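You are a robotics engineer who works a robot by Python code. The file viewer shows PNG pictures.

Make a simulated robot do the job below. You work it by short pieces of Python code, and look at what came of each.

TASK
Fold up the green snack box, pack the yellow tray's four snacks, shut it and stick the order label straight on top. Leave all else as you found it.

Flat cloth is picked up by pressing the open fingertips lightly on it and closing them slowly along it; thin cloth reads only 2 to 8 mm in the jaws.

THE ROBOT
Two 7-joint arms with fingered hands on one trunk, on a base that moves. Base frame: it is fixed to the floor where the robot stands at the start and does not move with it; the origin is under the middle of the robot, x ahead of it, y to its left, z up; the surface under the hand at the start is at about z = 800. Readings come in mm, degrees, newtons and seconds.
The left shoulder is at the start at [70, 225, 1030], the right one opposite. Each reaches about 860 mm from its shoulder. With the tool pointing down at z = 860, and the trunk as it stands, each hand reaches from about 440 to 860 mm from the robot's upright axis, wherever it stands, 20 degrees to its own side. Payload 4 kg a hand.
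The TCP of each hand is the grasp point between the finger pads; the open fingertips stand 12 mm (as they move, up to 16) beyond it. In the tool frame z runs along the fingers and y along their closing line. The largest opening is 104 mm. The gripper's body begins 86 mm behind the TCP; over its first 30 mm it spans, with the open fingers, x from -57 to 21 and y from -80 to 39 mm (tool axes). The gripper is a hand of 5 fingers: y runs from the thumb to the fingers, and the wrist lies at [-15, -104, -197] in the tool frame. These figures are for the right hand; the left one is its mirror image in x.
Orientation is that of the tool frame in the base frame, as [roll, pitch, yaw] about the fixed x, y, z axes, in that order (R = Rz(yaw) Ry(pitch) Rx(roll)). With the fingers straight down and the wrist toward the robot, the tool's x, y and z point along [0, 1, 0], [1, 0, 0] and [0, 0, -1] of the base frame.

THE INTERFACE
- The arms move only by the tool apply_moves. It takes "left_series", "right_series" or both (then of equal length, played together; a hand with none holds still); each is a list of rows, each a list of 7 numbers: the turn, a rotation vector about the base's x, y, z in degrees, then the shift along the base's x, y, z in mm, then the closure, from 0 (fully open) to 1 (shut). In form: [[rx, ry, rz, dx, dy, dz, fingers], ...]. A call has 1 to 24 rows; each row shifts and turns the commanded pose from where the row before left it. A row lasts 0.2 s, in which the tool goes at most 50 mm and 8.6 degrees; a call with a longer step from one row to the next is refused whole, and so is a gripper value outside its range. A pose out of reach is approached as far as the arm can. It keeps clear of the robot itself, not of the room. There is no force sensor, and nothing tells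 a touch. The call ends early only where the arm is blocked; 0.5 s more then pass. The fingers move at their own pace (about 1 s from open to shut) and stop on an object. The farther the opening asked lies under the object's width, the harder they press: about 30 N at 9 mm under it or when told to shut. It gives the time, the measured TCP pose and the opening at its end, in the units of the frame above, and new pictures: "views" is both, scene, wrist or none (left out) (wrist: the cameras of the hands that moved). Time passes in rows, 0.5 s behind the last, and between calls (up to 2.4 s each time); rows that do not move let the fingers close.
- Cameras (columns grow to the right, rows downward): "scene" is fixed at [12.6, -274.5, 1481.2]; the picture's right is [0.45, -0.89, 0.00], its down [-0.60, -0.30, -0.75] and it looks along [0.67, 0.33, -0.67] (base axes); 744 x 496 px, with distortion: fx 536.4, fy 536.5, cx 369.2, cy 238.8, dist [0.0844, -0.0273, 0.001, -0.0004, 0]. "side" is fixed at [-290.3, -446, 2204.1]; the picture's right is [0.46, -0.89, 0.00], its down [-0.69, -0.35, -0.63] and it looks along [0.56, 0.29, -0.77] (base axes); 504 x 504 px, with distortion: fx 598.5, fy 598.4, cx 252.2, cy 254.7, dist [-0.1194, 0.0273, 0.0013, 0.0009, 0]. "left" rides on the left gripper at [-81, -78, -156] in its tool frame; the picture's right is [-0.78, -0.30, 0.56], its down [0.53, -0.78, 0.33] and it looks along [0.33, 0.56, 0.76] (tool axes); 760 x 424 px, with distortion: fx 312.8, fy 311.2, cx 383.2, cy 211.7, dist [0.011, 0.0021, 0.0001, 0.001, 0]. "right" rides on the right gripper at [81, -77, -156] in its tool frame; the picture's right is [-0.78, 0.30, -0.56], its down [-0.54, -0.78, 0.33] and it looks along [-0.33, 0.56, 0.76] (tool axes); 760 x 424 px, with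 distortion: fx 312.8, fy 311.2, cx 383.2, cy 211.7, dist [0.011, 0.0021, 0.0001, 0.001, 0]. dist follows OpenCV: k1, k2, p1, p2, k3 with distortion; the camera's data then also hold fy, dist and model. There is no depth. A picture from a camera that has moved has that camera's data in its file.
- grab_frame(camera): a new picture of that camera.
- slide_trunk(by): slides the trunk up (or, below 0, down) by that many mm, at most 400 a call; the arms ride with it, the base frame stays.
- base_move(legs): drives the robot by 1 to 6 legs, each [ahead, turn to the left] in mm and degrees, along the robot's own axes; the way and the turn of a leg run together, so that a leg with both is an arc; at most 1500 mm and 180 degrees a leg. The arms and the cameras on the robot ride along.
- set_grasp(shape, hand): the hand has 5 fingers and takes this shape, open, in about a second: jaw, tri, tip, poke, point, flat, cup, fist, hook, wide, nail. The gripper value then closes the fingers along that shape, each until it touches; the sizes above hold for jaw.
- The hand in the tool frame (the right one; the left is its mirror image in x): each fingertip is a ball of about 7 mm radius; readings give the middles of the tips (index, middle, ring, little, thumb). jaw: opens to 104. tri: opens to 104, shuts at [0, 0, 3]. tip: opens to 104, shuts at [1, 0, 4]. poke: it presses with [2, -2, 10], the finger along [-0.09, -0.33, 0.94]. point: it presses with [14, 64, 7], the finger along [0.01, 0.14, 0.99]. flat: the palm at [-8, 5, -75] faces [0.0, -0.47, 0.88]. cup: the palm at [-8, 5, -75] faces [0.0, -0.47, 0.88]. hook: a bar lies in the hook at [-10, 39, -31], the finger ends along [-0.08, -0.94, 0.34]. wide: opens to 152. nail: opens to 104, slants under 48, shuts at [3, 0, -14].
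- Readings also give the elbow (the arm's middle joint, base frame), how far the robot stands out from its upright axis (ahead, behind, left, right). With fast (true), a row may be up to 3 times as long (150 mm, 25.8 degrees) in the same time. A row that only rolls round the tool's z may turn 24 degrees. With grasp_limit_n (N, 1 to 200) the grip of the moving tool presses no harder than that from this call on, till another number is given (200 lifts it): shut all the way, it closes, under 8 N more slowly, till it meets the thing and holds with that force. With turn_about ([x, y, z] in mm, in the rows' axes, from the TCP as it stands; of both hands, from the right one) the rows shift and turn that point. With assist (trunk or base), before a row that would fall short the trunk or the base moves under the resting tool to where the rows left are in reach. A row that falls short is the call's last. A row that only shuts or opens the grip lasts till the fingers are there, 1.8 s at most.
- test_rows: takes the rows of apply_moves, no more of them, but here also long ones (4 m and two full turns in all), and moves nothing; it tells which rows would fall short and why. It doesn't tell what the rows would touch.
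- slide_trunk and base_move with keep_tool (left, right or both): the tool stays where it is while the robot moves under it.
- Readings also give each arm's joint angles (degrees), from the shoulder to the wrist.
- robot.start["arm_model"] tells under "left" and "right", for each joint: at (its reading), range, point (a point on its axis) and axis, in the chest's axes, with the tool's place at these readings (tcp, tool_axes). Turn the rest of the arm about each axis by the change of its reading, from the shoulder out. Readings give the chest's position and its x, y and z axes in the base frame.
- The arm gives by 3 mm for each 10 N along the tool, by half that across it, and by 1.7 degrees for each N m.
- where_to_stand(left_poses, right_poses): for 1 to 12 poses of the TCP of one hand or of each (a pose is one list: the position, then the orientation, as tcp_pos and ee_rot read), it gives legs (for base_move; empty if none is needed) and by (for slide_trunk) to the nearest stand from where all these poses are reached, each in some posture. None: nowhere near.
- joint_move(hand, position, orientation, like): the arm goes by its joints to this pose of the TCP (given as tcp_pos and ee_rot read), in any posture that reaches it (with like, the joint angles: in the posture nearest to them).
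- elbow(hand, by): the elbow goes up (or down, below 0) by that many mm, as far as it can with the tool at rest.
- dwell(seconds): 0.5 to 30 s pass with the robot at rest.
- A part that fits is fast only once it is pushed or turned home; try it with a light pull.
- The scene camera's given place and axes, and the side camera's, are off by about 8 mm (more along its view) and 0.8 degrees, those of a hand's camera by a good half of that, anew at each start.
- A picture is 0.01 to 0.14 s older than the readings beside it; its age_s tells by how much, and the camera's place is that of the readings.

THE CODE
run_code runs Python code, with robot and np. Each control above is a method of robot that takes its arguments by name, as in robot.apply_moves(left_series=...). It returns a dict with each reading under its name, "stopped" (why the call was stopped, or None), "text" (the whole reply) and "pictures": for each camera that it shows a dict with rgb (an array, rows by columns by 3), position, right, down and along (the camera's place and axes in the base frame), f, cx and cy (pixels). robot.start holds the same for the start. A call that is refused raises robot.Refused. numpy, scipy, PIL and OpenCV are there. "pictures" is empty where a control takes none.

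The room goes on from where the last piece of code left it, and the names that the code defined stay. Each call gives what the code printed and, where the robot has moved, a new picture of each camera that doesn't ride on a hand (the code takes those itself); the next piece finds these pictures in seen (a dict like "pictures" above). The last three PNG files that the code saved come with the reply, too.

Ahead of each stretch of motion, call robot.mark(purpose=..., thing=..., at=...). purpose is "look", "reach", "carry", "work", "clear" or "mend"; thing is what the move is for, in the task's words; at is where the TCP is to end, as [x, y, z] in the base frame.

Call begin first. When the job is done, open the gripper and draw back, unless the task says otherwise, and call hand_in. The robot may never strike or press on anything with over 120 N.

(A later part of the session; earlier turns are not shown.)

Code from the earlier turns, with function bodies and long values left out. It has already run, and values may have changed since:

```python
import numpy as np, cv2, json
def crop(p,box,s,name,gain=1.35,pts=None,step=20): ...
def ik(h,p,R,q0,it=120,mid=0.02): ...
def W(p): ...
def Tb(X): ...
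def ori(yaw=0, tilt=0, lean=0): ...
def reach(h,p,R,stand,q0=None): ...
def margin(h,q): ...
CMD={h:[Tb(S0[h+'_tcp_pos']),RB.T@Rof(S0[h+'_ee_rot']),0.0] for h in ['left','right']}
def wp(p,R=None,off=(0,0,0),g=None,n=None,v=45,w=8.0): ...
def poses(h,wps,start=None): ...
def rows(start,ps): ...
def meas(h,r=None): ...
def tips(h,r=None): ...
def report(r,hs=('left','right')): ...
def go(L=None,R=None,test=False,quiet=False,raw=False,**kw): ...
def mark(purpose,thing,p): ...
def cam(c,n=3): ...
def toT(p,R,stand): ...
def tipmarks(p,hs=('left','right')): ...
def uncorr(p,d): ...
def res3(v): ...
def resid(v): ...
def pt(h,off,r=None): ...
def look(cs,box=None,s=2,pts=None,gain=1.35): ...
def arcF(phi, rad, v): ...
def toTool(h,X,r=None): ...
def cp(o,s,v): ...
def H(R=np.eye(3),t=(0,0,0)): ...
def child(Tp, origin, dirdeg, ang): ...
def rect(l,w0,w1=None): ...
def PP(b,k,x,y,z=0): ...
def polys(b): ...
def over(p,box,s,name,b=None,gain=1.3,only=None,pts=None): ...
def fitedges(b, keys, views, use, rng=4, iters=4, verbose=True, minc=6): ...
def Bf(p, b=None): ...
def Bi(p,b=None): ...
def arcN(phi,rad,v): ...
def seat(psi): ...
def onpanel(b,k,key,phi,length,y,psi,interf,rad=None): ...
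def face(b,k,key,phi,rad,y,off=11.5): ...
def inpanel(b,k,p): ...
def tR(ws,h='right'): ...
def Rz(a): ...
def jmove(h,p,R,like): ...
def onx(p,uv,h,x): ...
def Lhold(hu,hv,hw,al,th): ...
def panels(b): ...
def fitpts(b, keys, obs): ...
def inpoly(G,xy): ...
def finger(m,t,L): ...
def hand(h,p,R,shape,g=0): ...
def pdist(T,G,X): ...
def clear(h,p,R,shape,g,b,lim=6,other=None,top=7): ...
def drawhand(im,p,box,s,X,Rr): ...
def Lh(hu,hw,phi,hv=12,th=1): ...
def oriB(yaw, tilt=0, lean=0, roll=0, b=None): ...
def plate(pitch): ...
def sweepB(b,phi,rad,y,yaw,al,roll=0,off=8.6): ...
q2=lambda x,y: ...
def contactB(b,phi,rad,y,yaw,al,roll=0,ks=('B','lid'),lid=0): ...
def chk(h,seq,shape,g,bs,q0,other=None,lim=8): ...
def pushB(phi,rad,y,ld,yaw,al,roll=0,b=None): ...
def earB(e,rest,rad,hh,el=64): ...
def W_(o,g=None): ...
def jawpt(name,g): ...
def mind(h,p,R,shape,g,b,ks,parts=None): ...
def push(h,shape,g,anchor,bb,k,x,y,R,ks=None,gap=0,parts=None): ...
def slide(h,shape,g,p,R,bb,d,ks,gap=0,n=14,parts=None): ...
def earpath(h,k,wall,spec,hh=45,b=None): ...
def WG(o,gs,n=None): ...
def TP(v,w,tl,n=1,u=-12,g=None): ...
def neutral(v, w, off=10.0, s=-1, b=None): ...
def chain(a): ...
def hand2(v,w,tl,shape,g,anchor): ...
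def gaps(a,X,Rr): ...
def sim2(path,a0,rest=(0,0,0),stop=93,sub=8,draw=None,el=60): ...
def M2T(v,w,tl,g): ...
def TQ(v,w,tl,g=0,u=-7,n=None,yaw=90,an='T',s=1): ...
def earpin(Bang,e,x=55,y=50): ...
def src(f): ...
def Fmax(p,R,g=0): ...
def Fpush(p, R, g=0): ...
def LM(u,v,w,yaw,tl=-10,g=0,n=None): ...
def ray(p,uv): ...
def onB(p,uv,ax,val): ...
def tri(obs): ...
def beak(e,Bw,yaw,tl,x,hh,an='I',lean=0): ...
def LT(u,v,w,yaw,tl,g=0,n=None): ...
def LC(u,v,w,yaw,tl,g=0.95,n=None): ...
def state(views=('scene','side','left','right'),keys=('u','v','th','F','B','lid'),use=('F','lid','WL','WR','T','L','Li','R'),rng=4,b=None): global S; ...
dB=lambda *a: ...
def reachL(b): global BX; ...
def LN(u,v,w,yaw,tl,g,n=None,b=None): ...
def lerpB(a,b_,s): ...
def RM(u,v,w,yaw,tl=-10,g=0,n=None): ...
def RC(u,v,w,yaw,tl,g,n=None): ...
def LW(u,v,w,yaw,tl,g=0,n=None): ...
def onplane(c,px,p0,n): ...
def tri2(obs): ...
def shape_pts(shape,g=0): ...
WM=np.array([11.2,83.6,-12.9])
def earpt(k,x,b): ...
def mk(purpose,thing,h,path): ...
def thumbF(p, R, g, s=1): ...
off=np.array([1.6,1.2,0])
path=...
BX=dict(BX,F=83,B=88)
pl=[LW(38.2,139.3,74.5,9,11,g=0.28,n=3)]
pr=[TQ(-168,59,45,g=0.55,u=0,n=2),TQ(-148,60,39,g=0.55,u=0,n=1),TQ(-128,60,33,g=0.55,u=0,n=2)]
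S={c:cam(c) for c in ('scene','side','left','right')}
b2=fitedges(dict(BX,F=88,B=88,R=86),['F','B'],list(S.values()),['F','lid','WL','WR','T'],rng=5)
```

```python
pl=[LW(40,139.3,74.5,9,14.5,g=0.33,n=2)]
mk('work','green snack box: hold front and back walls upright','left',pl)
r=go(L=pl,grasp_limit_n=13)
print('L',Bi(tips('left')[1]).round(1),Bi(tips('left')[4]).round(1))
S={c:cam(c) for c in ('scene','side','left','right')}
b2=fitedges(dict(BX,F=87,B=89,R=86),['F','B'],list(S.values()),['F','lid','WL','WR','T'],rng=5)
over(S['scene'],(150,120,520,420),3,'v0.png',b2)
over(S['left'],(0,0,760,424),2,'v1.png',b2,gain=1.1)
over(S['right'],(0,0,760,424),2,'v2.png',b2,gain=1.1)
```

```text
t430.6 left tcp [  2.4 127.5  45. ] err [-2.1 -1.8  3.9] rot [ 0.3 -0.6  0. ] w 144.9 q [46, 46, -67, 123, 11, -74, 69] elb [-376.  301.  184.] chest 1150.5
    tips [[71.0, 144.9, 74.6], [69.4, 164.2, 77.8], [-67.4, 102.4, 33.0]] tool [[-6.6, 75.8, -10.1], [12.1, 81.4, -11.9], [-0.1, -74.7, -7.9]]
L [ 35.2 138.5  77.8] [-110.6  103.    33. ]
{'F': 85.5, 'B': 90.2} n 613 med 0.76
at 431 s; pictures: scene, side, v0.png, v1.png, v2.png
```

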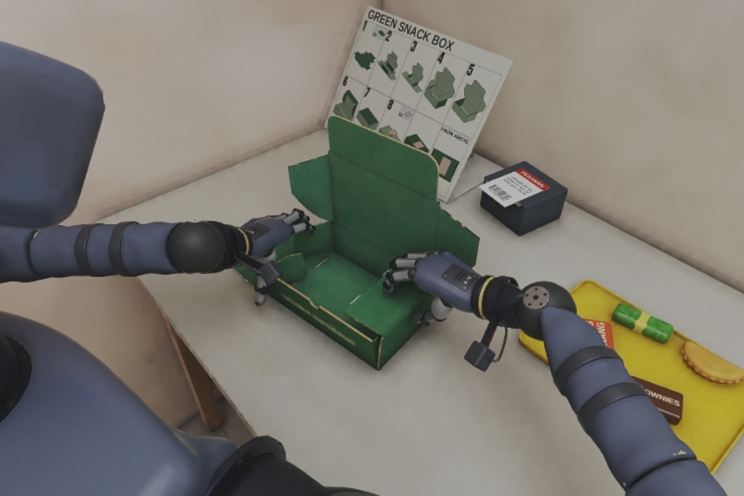

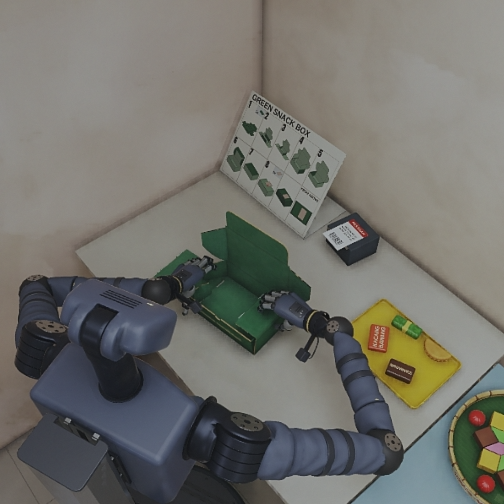

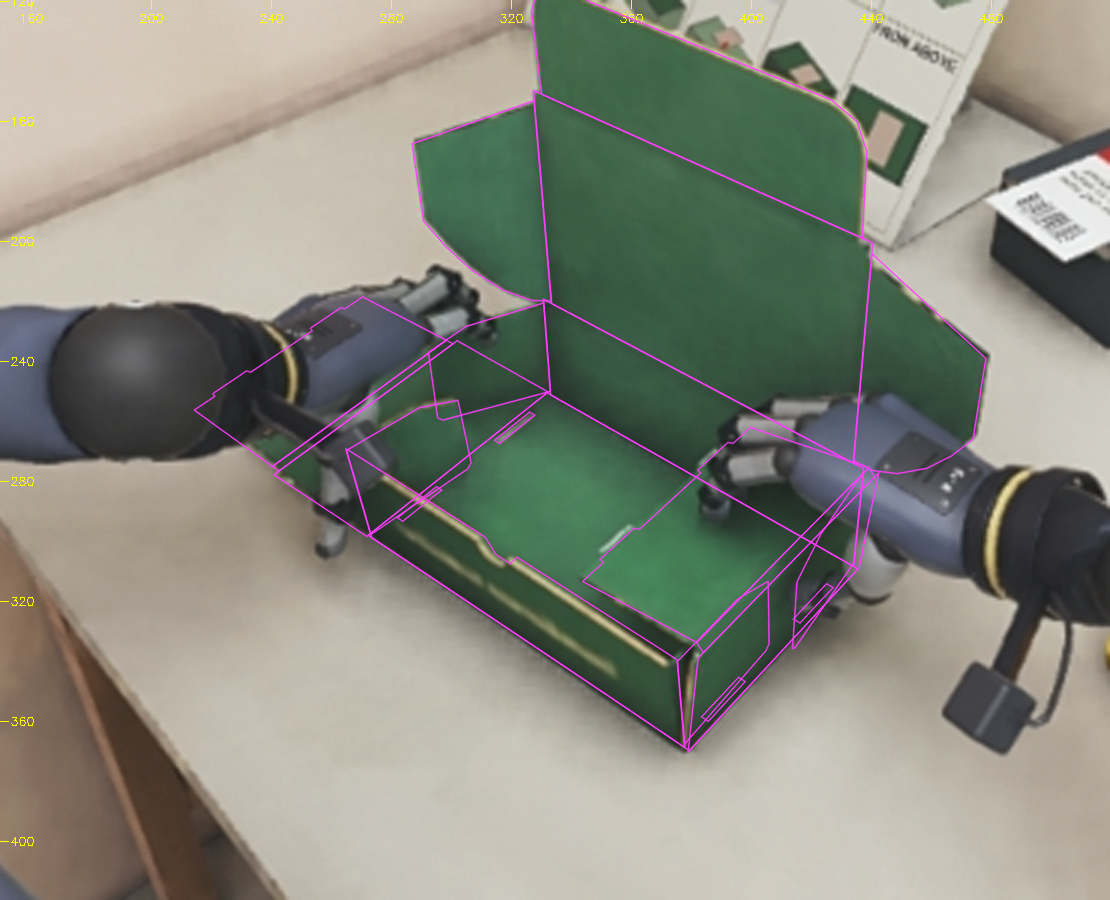

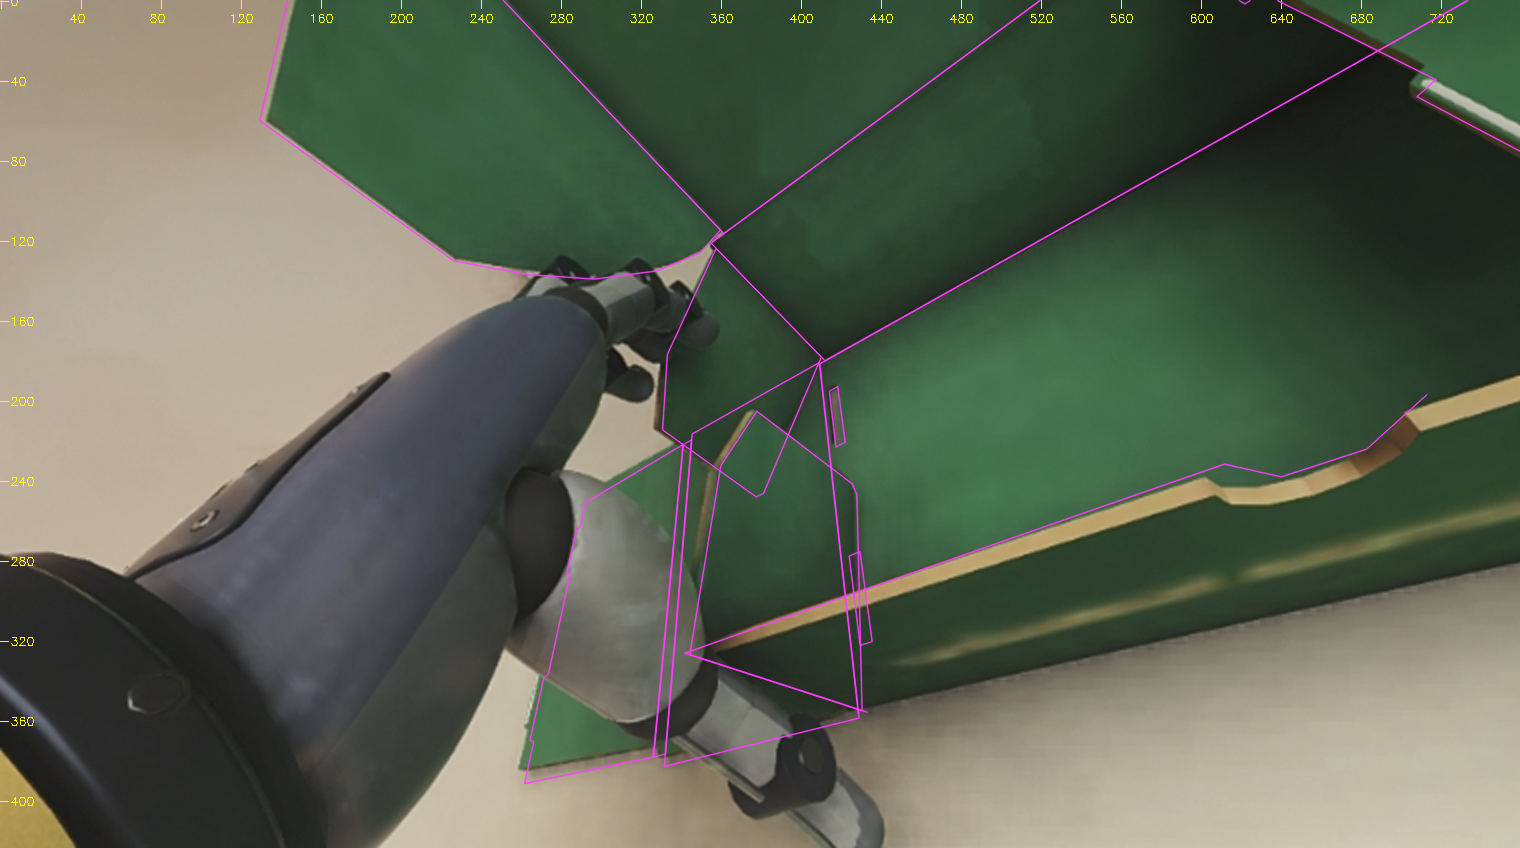

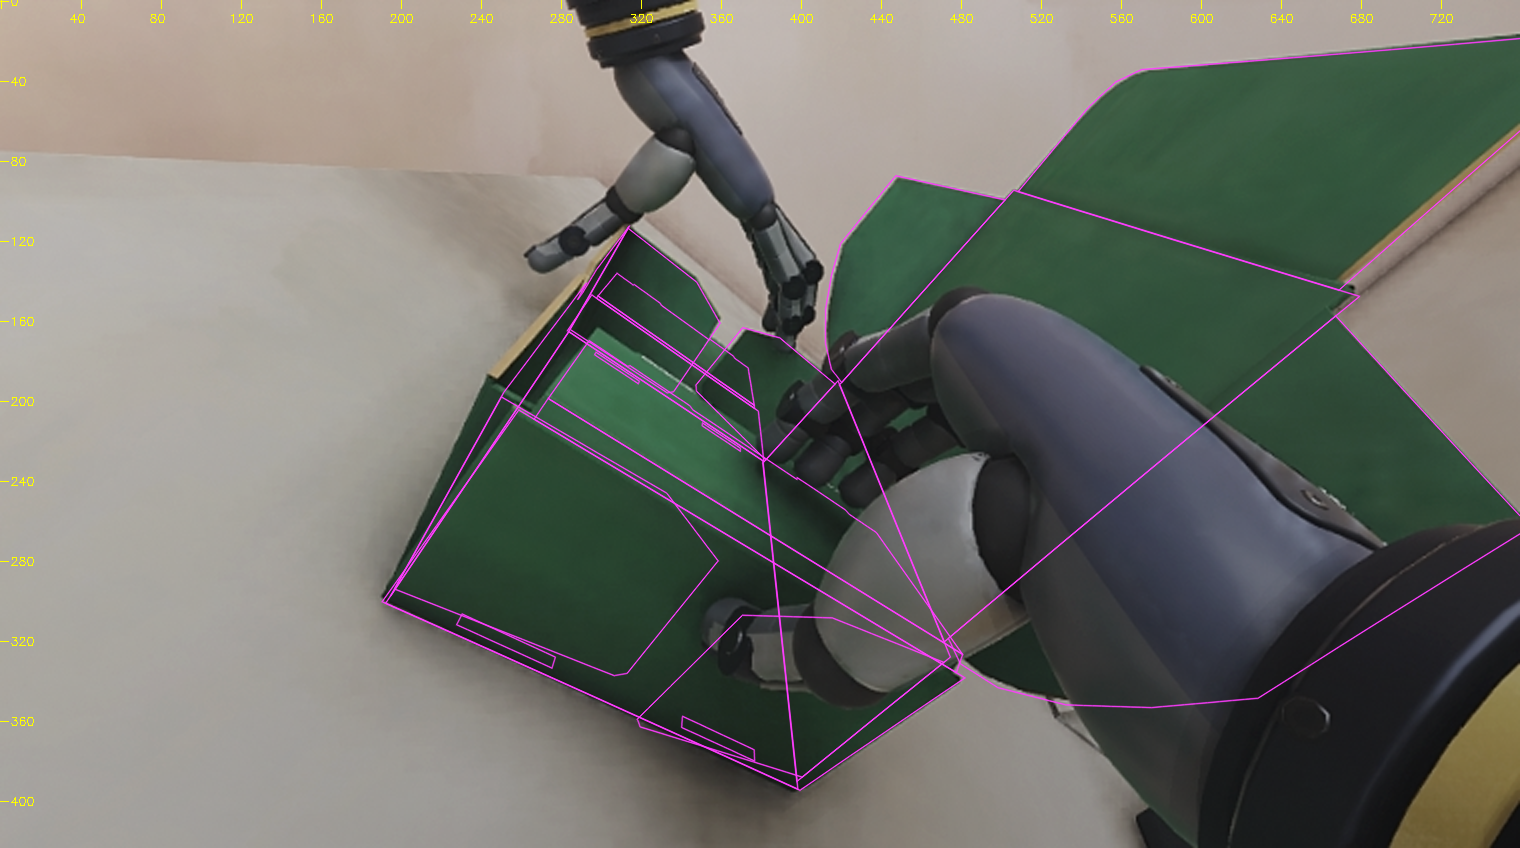

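```python
crop(S['right'],(180,90,380,320),4,'v0.png',gain=1.6,step=10)
crop(S['scene'],(255,250,400,380),7,'v1.png',gain=1.7,step=10)
crop(S['left'],(250,160,520,400),4,'v2.png',gain=1.5,step=20)
```

```text
at 431 s; pictures: v0.png, v1.png, v2.png
```

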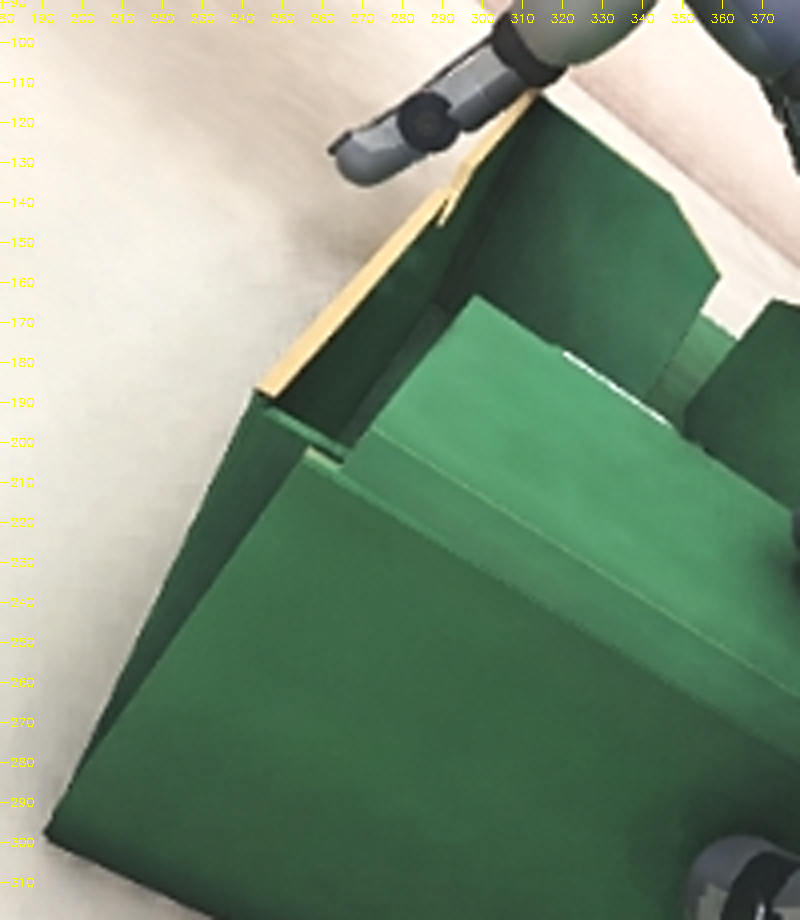

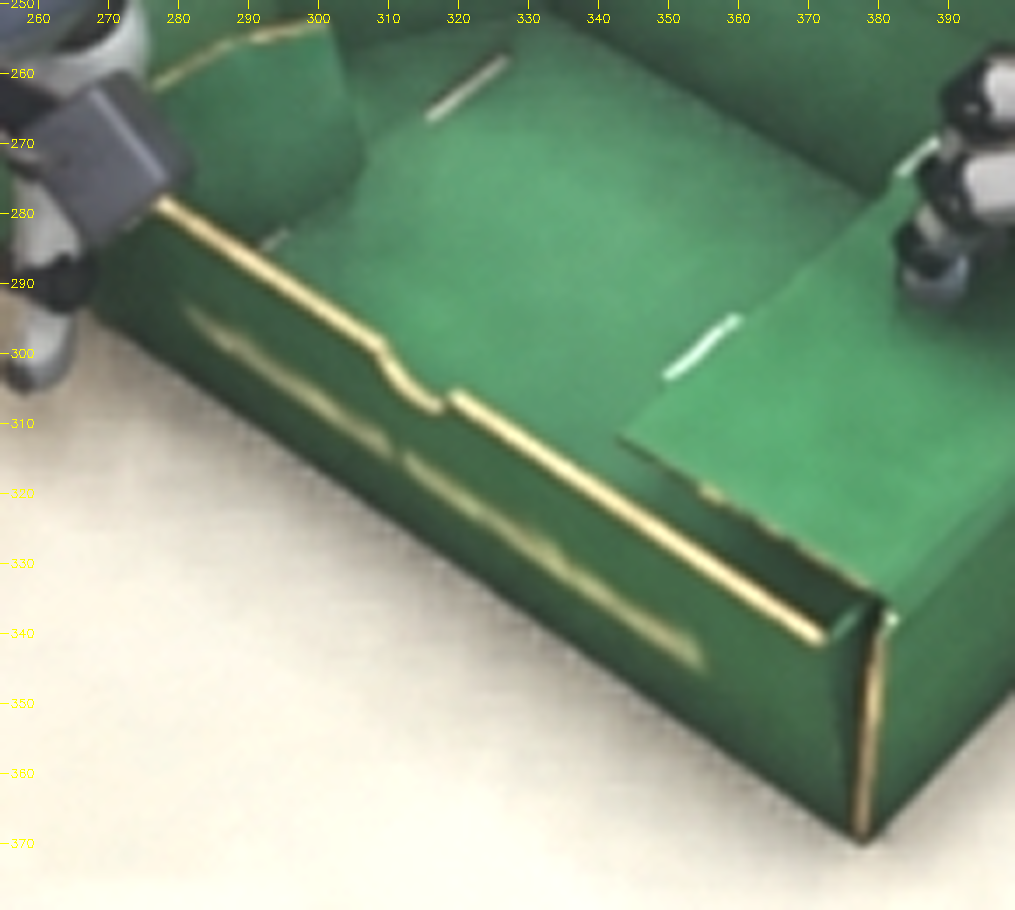

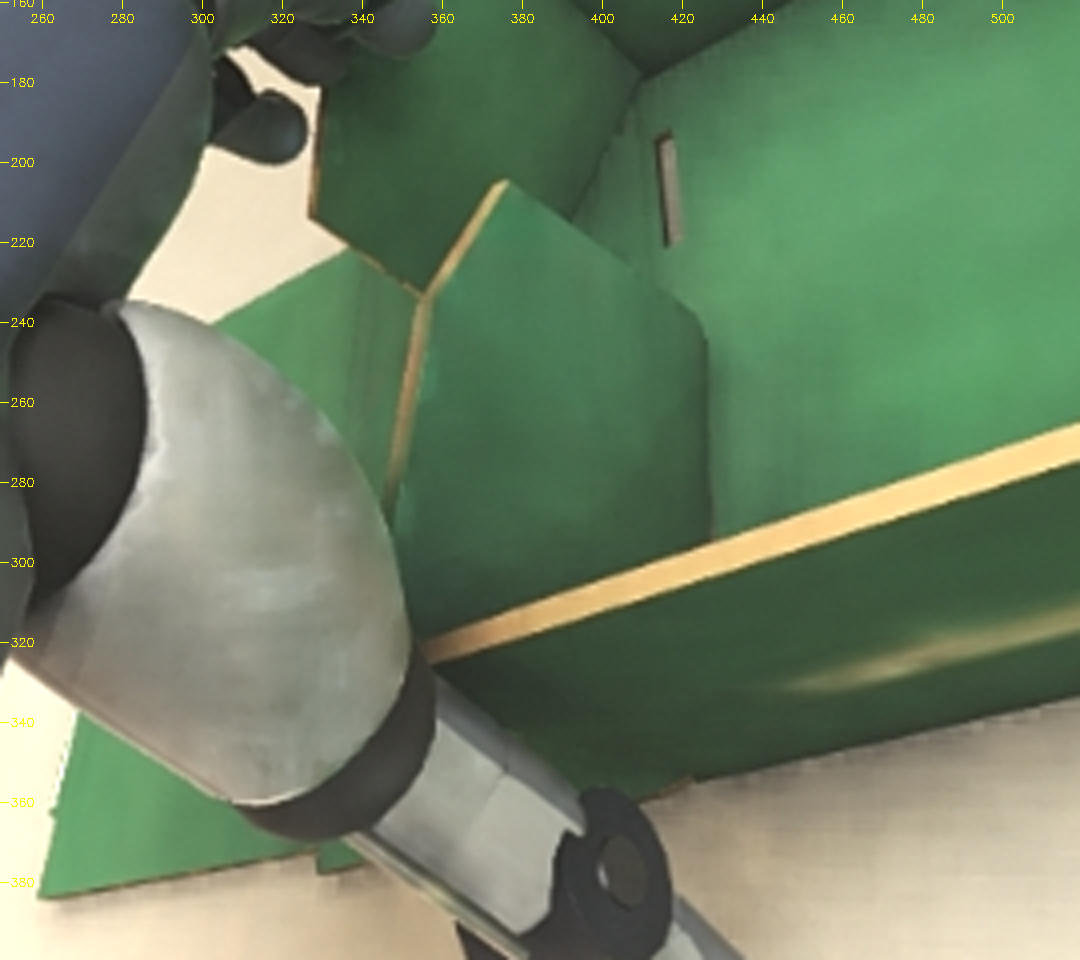

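```python
rt,sc=S['right'],S['scene']
def Fends(S_,rpx,spx):
    X=tri2([(S_['right'],rpx),(S_['scene'],spx)]); q=Bi(X); return q.round(1),round(float(np.degrees(np.arctan2(q[2]-2,-77-q[0]))),1)
print(Fends(S,(246,187.7),(372,341)))
pl=[LW(43.2,139.8,74.0,9,14.5,g=0.36,n=2),LW(43.2,139.8,74.0,9,14.5,g=0.36,n=1)]
mk('work','green snack box: hold front and back walls upright','left',pl)
r=go(L=pl,grasp_limit_n=18)
print('L',Bi(tips('left')[1]).round(1),Bi(tips('left')[4]).round(1))
S={c:cam(c) for c in ('scene','side','left','right')}
b2=fitedges(dict(BX,F=87,B=89,R=86),['F','B'],list(S.values()),['F','lid','WL','WR','T'],rng=5)
over(S['scene'],(150,120,520,420),3,'v0.png',b2)
over(S['left'],(0,0,760,424),2,'v1.png',b2,gain=1.1)
crop(S['right'],(180,90,420,320),4,'v2.png',gain=1.6,step=10)
```

```text
(array([ -87.7, -112.4,   79.2]), 82.1)
t431.3 left tcp [  4.8 129.4  45.3] err [-2.8 -1.   4.7] rot [ 0.4 -0.7  0. ] w 146.3 q [46, 46, -67, 122, 12, -74, 69] elb [-376.  297.  184.] chest 1150.5
    tips [[73.3, 146.8, 75.0], [71.7, 166.1, 78.3], [-65.0, 104.3, 33.2]] tool [[-6.6, 75.8, -10.1], [12.1, 81.4, -11.9], [-0.1, -74.7, -7.9]]
L [ 37.8 139.9  78.3] [-107.9  104.4   33.2]
{'F': 88.3, 'B': 90.1} n 606 med 1.0
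at 431 s; pictures: scene, side, v0.png, v1.png, v2.png
```

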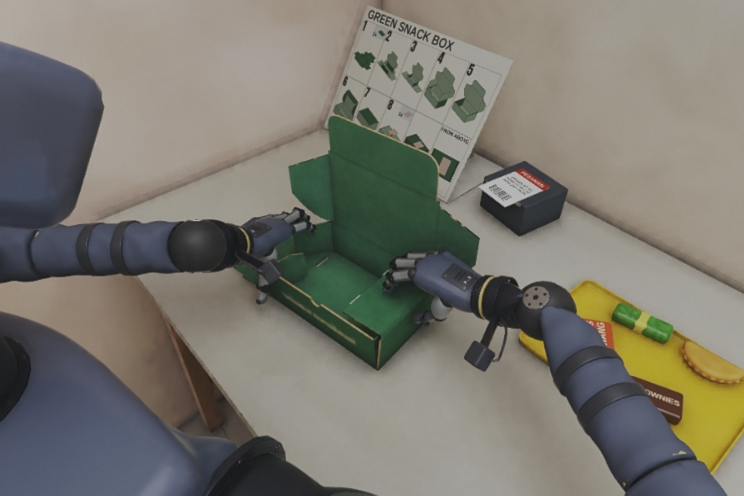

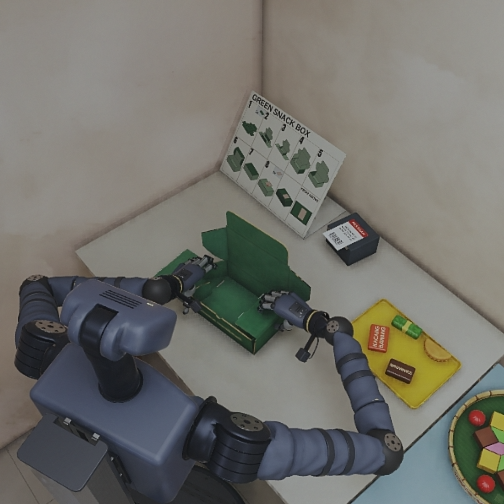

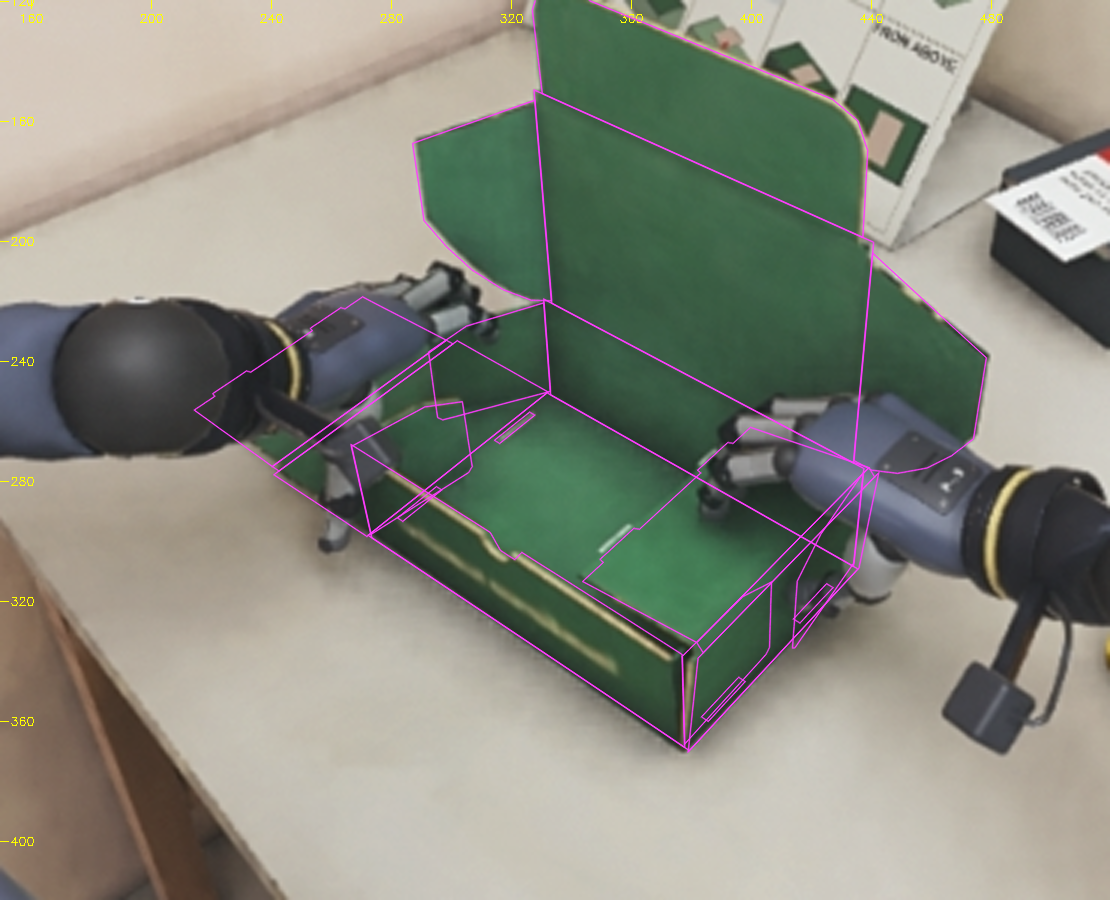

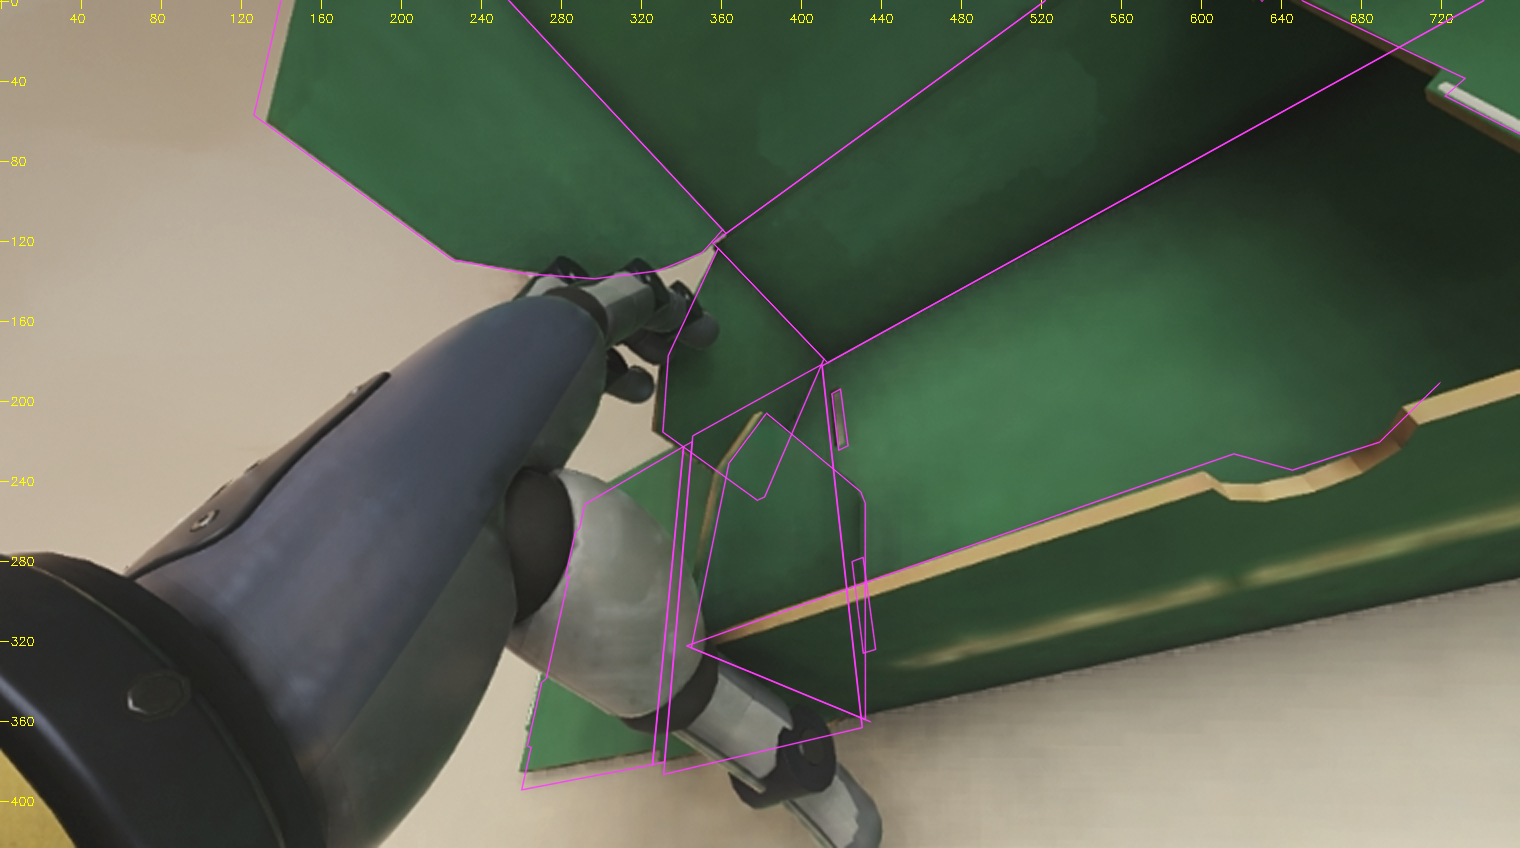

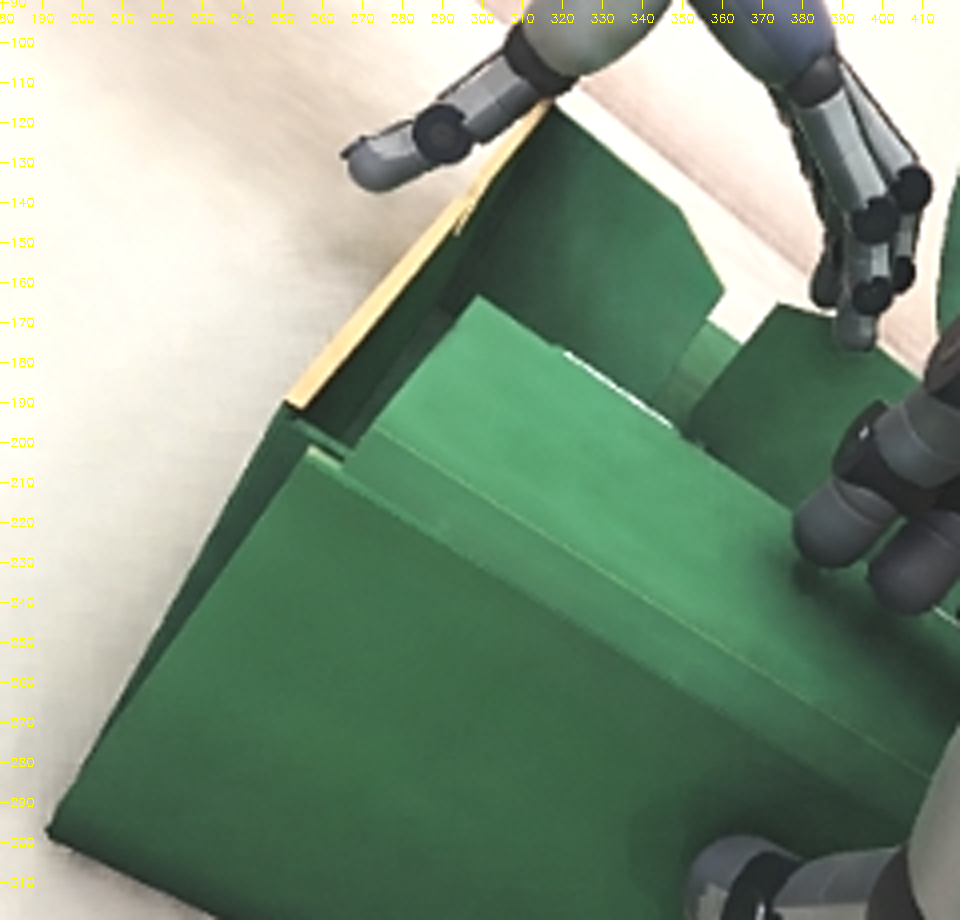

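```python
pl=[LW(45.6,140.2,73.8,9,14.5,g=0.36,n=1)]
pr=[TQ(-127,58,26,g=0.55,u=0,n=1),TQ(-124.5,54,12,g=0.55,u=0),TQ(-125,53,6,g=0.55,u=0,n=1),TQ(-125.5,52,0,g=0.55,u=0,n=1),RC(0,-100,38,90,0,0.66,n=2)]
mk('work','green snack box: roll the right inner wall over the ears','right',pr)
r=go(L=pl,R=pr,grasp_limit_n=12)
print('L',Bi(tips('left')[1]).round(1),Bi(tips('left')[4]).round(1),'R',[Bi(x).round(1).tolist() for x in tips('right')])
S={c:cam(c) for c in ('scene','side','left','right')}
crop(S['scene'],(230,190,500,390),4,'v0.png',gain=1.5)
crop(S['left'],(0,0,760,424),2,'v1.png',gain=1.3)
crop(S['right'],(150,60,520,400),3,'v2.png',gain=1.6,step=20)
```

```text
t433.2 left tcp [  8.4 131.1  45.2] err [-1.5 -0.   4.8] rot [ 0.4 -0.8  0.1] w 143.4 q [46, 46, -67, 121, 11, -74, 69] elb [-376.  297.  189.] chest 1150.9
    tips [[76.5, 149.2, 74.2], [74.6, 167.7, 76.7], [-59.9, 107.5, 32.1]] tool [[-6.0, 75.4, -9.3], [12.1, 80.4, -10.5], [0.8, -73.1, -6.5]]
t433.2 right tcp [ 78.9 -77.3  39. ] err [ 0.2 -0.6  1. ] rot [-0.  -0.   0.1] w 36.5 q [69, 40, -82, 96, 90, -53, -28] elb [  34. -478.  261.] chest 1150.9
    tips [[69.0, -55.6, 34.7], [84.6, -50.5, 35.3], [82.7, -99.9, 36.6]] tool [[5.7, 23.1, 4.3], [-10.6, 25.2, 3.7], [0.5, -22.9, 2.4]]
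L [ 41.  141.   76.7] [-102.3  106.6   32.1] R [[-5.7, -77.5, 34.7], [10.6, -75.4, 35.3], [28.3, -78.1, 39.3], [43.1, -75.3, 50.3], [-0.4, -123.5, 36.6]]
at 434 s; pictures: scene, side, v0.png, v1.png, v2.png
```

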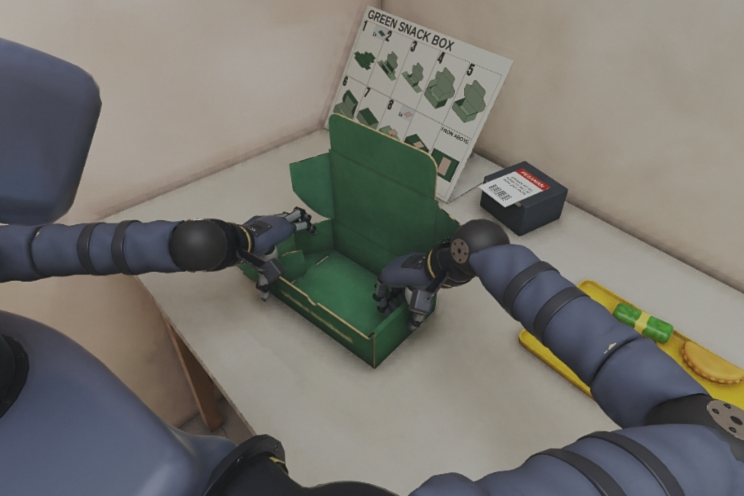

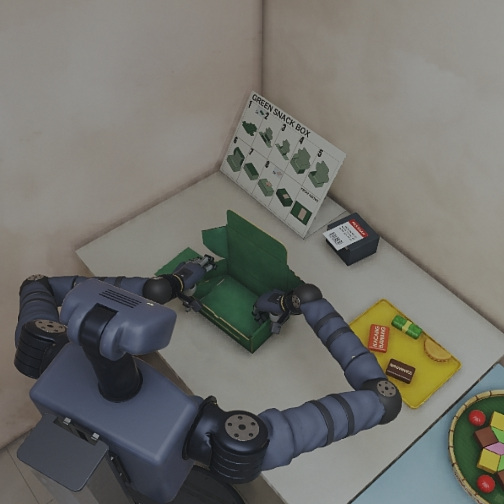

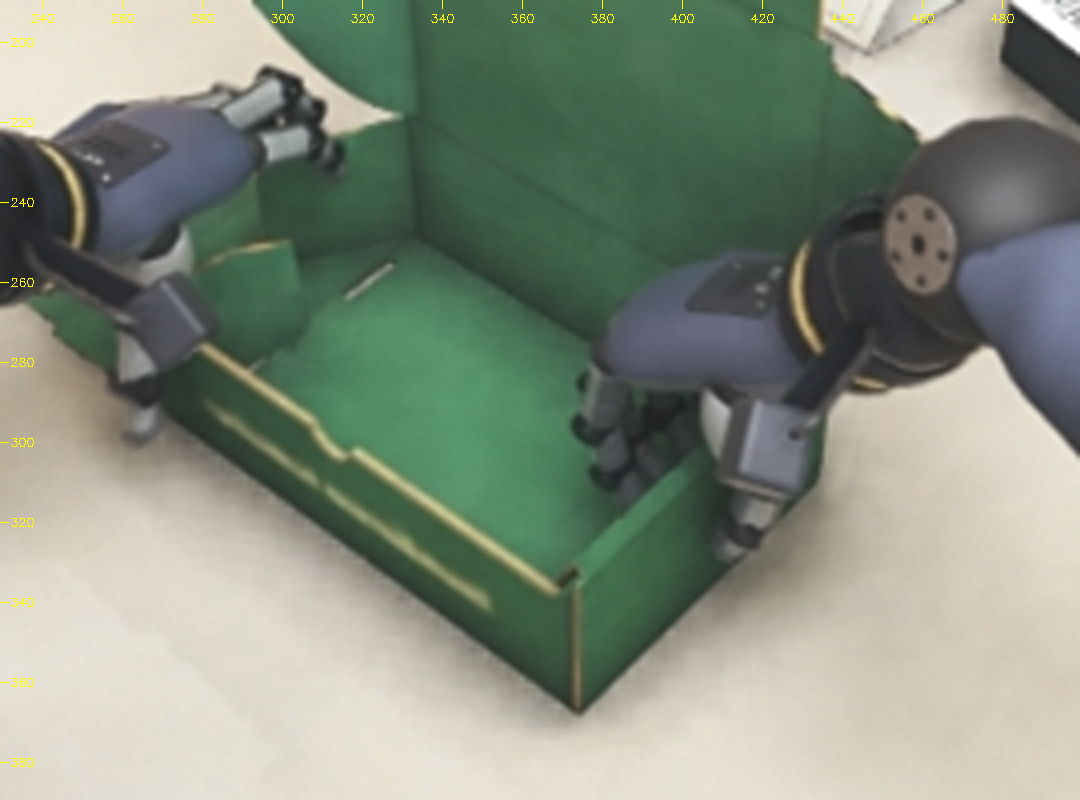

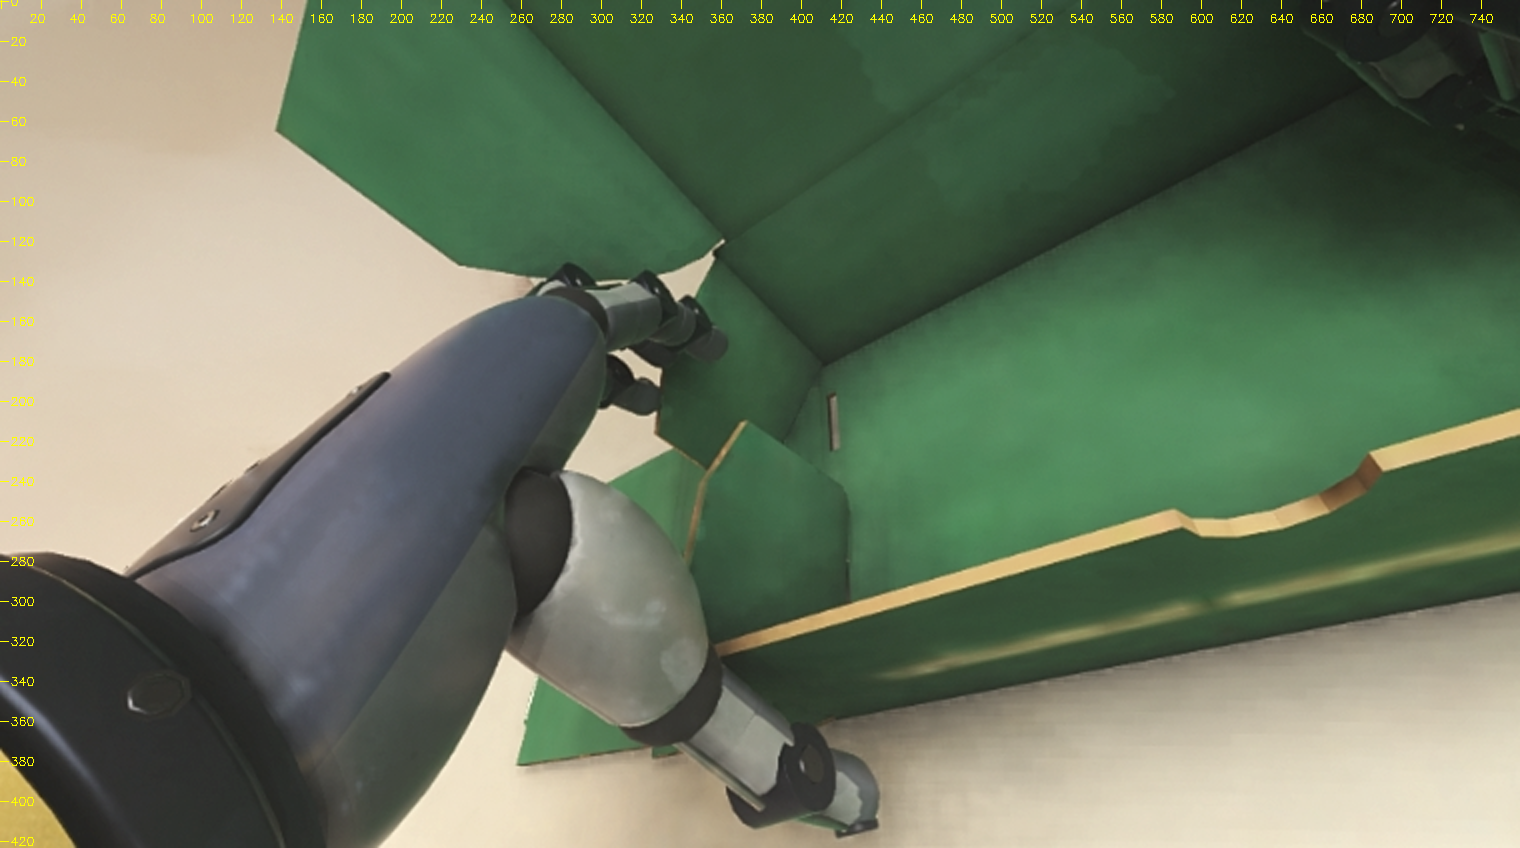

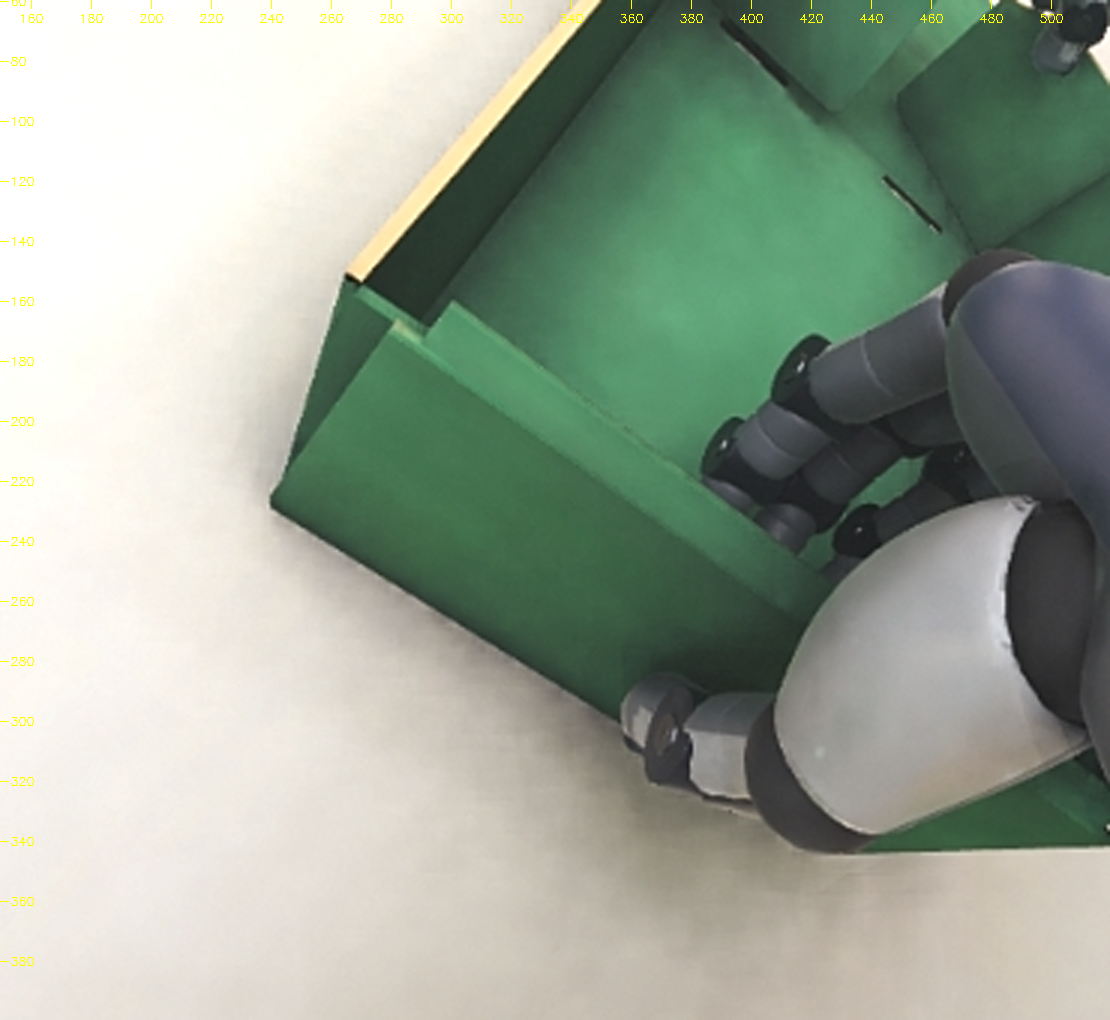

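```python
sc,lf,rt=S['scene'],S['left'],S['right']
obs=[(lf,'base',77,114.5,(411,181.5)),(sc,'base',77,114.5,(334.5,250)),(sc,'base',-78,-118.5,(374,367.3)),(rt,'base',-78,-118.5,(240,227)),(lf,'base',41,112,(416.5,210)),(sc,'base',41,112,(322,259.5)),(rt,'base',41,112,(454,127)),(rt,'base',-41,112,(401,77))]
b3=fitpts(dict(BX,F=87,B=89,R=90,Rs=80,Ri=70),['u','v','th'],obs)
b3=fitedges(b3,['B','R','F'],list(S.values()),['F','lid','WL','WR','T','R'],rng=4)
over(sc,(230,190,500,390),4,'v0.png',b3,gain=1.5)
over(rt,(150,20,560,400),3,'v1.png',b3,gain=1.6)
print([Bi(x).round(1).tolist() for x in tips('right')]); BX=dict(b3); print([Bi(x).round(1).tolist() for x in tips('right')],Bi(tips('left')[1]).round(1))
```

```text
{'u': 62.5, 'v': 28.8, 'th': 8.5} 1.8
{'B': 90.5, 'R': 87.0, 'F': 84.9} n 555 med 0.73
[[-5.7, -77.5, 34.7], [10.6, -75.4, 35.3], [28.3, -78.1, 39.3], [43.1, -75.3, 50.3], [-0.4, -123.5, 36.6]]
[[-6.1, -84.5, 34.7], [10.1, -81.7, 35.3], [27.9, -83.8, 39.3], [42.6, -80.5, 50.3], [0.9, -130.2, 36.6]] [ 32.6 135.6  76.7]
at 434 s; pictures: v0.png, v1.png
```

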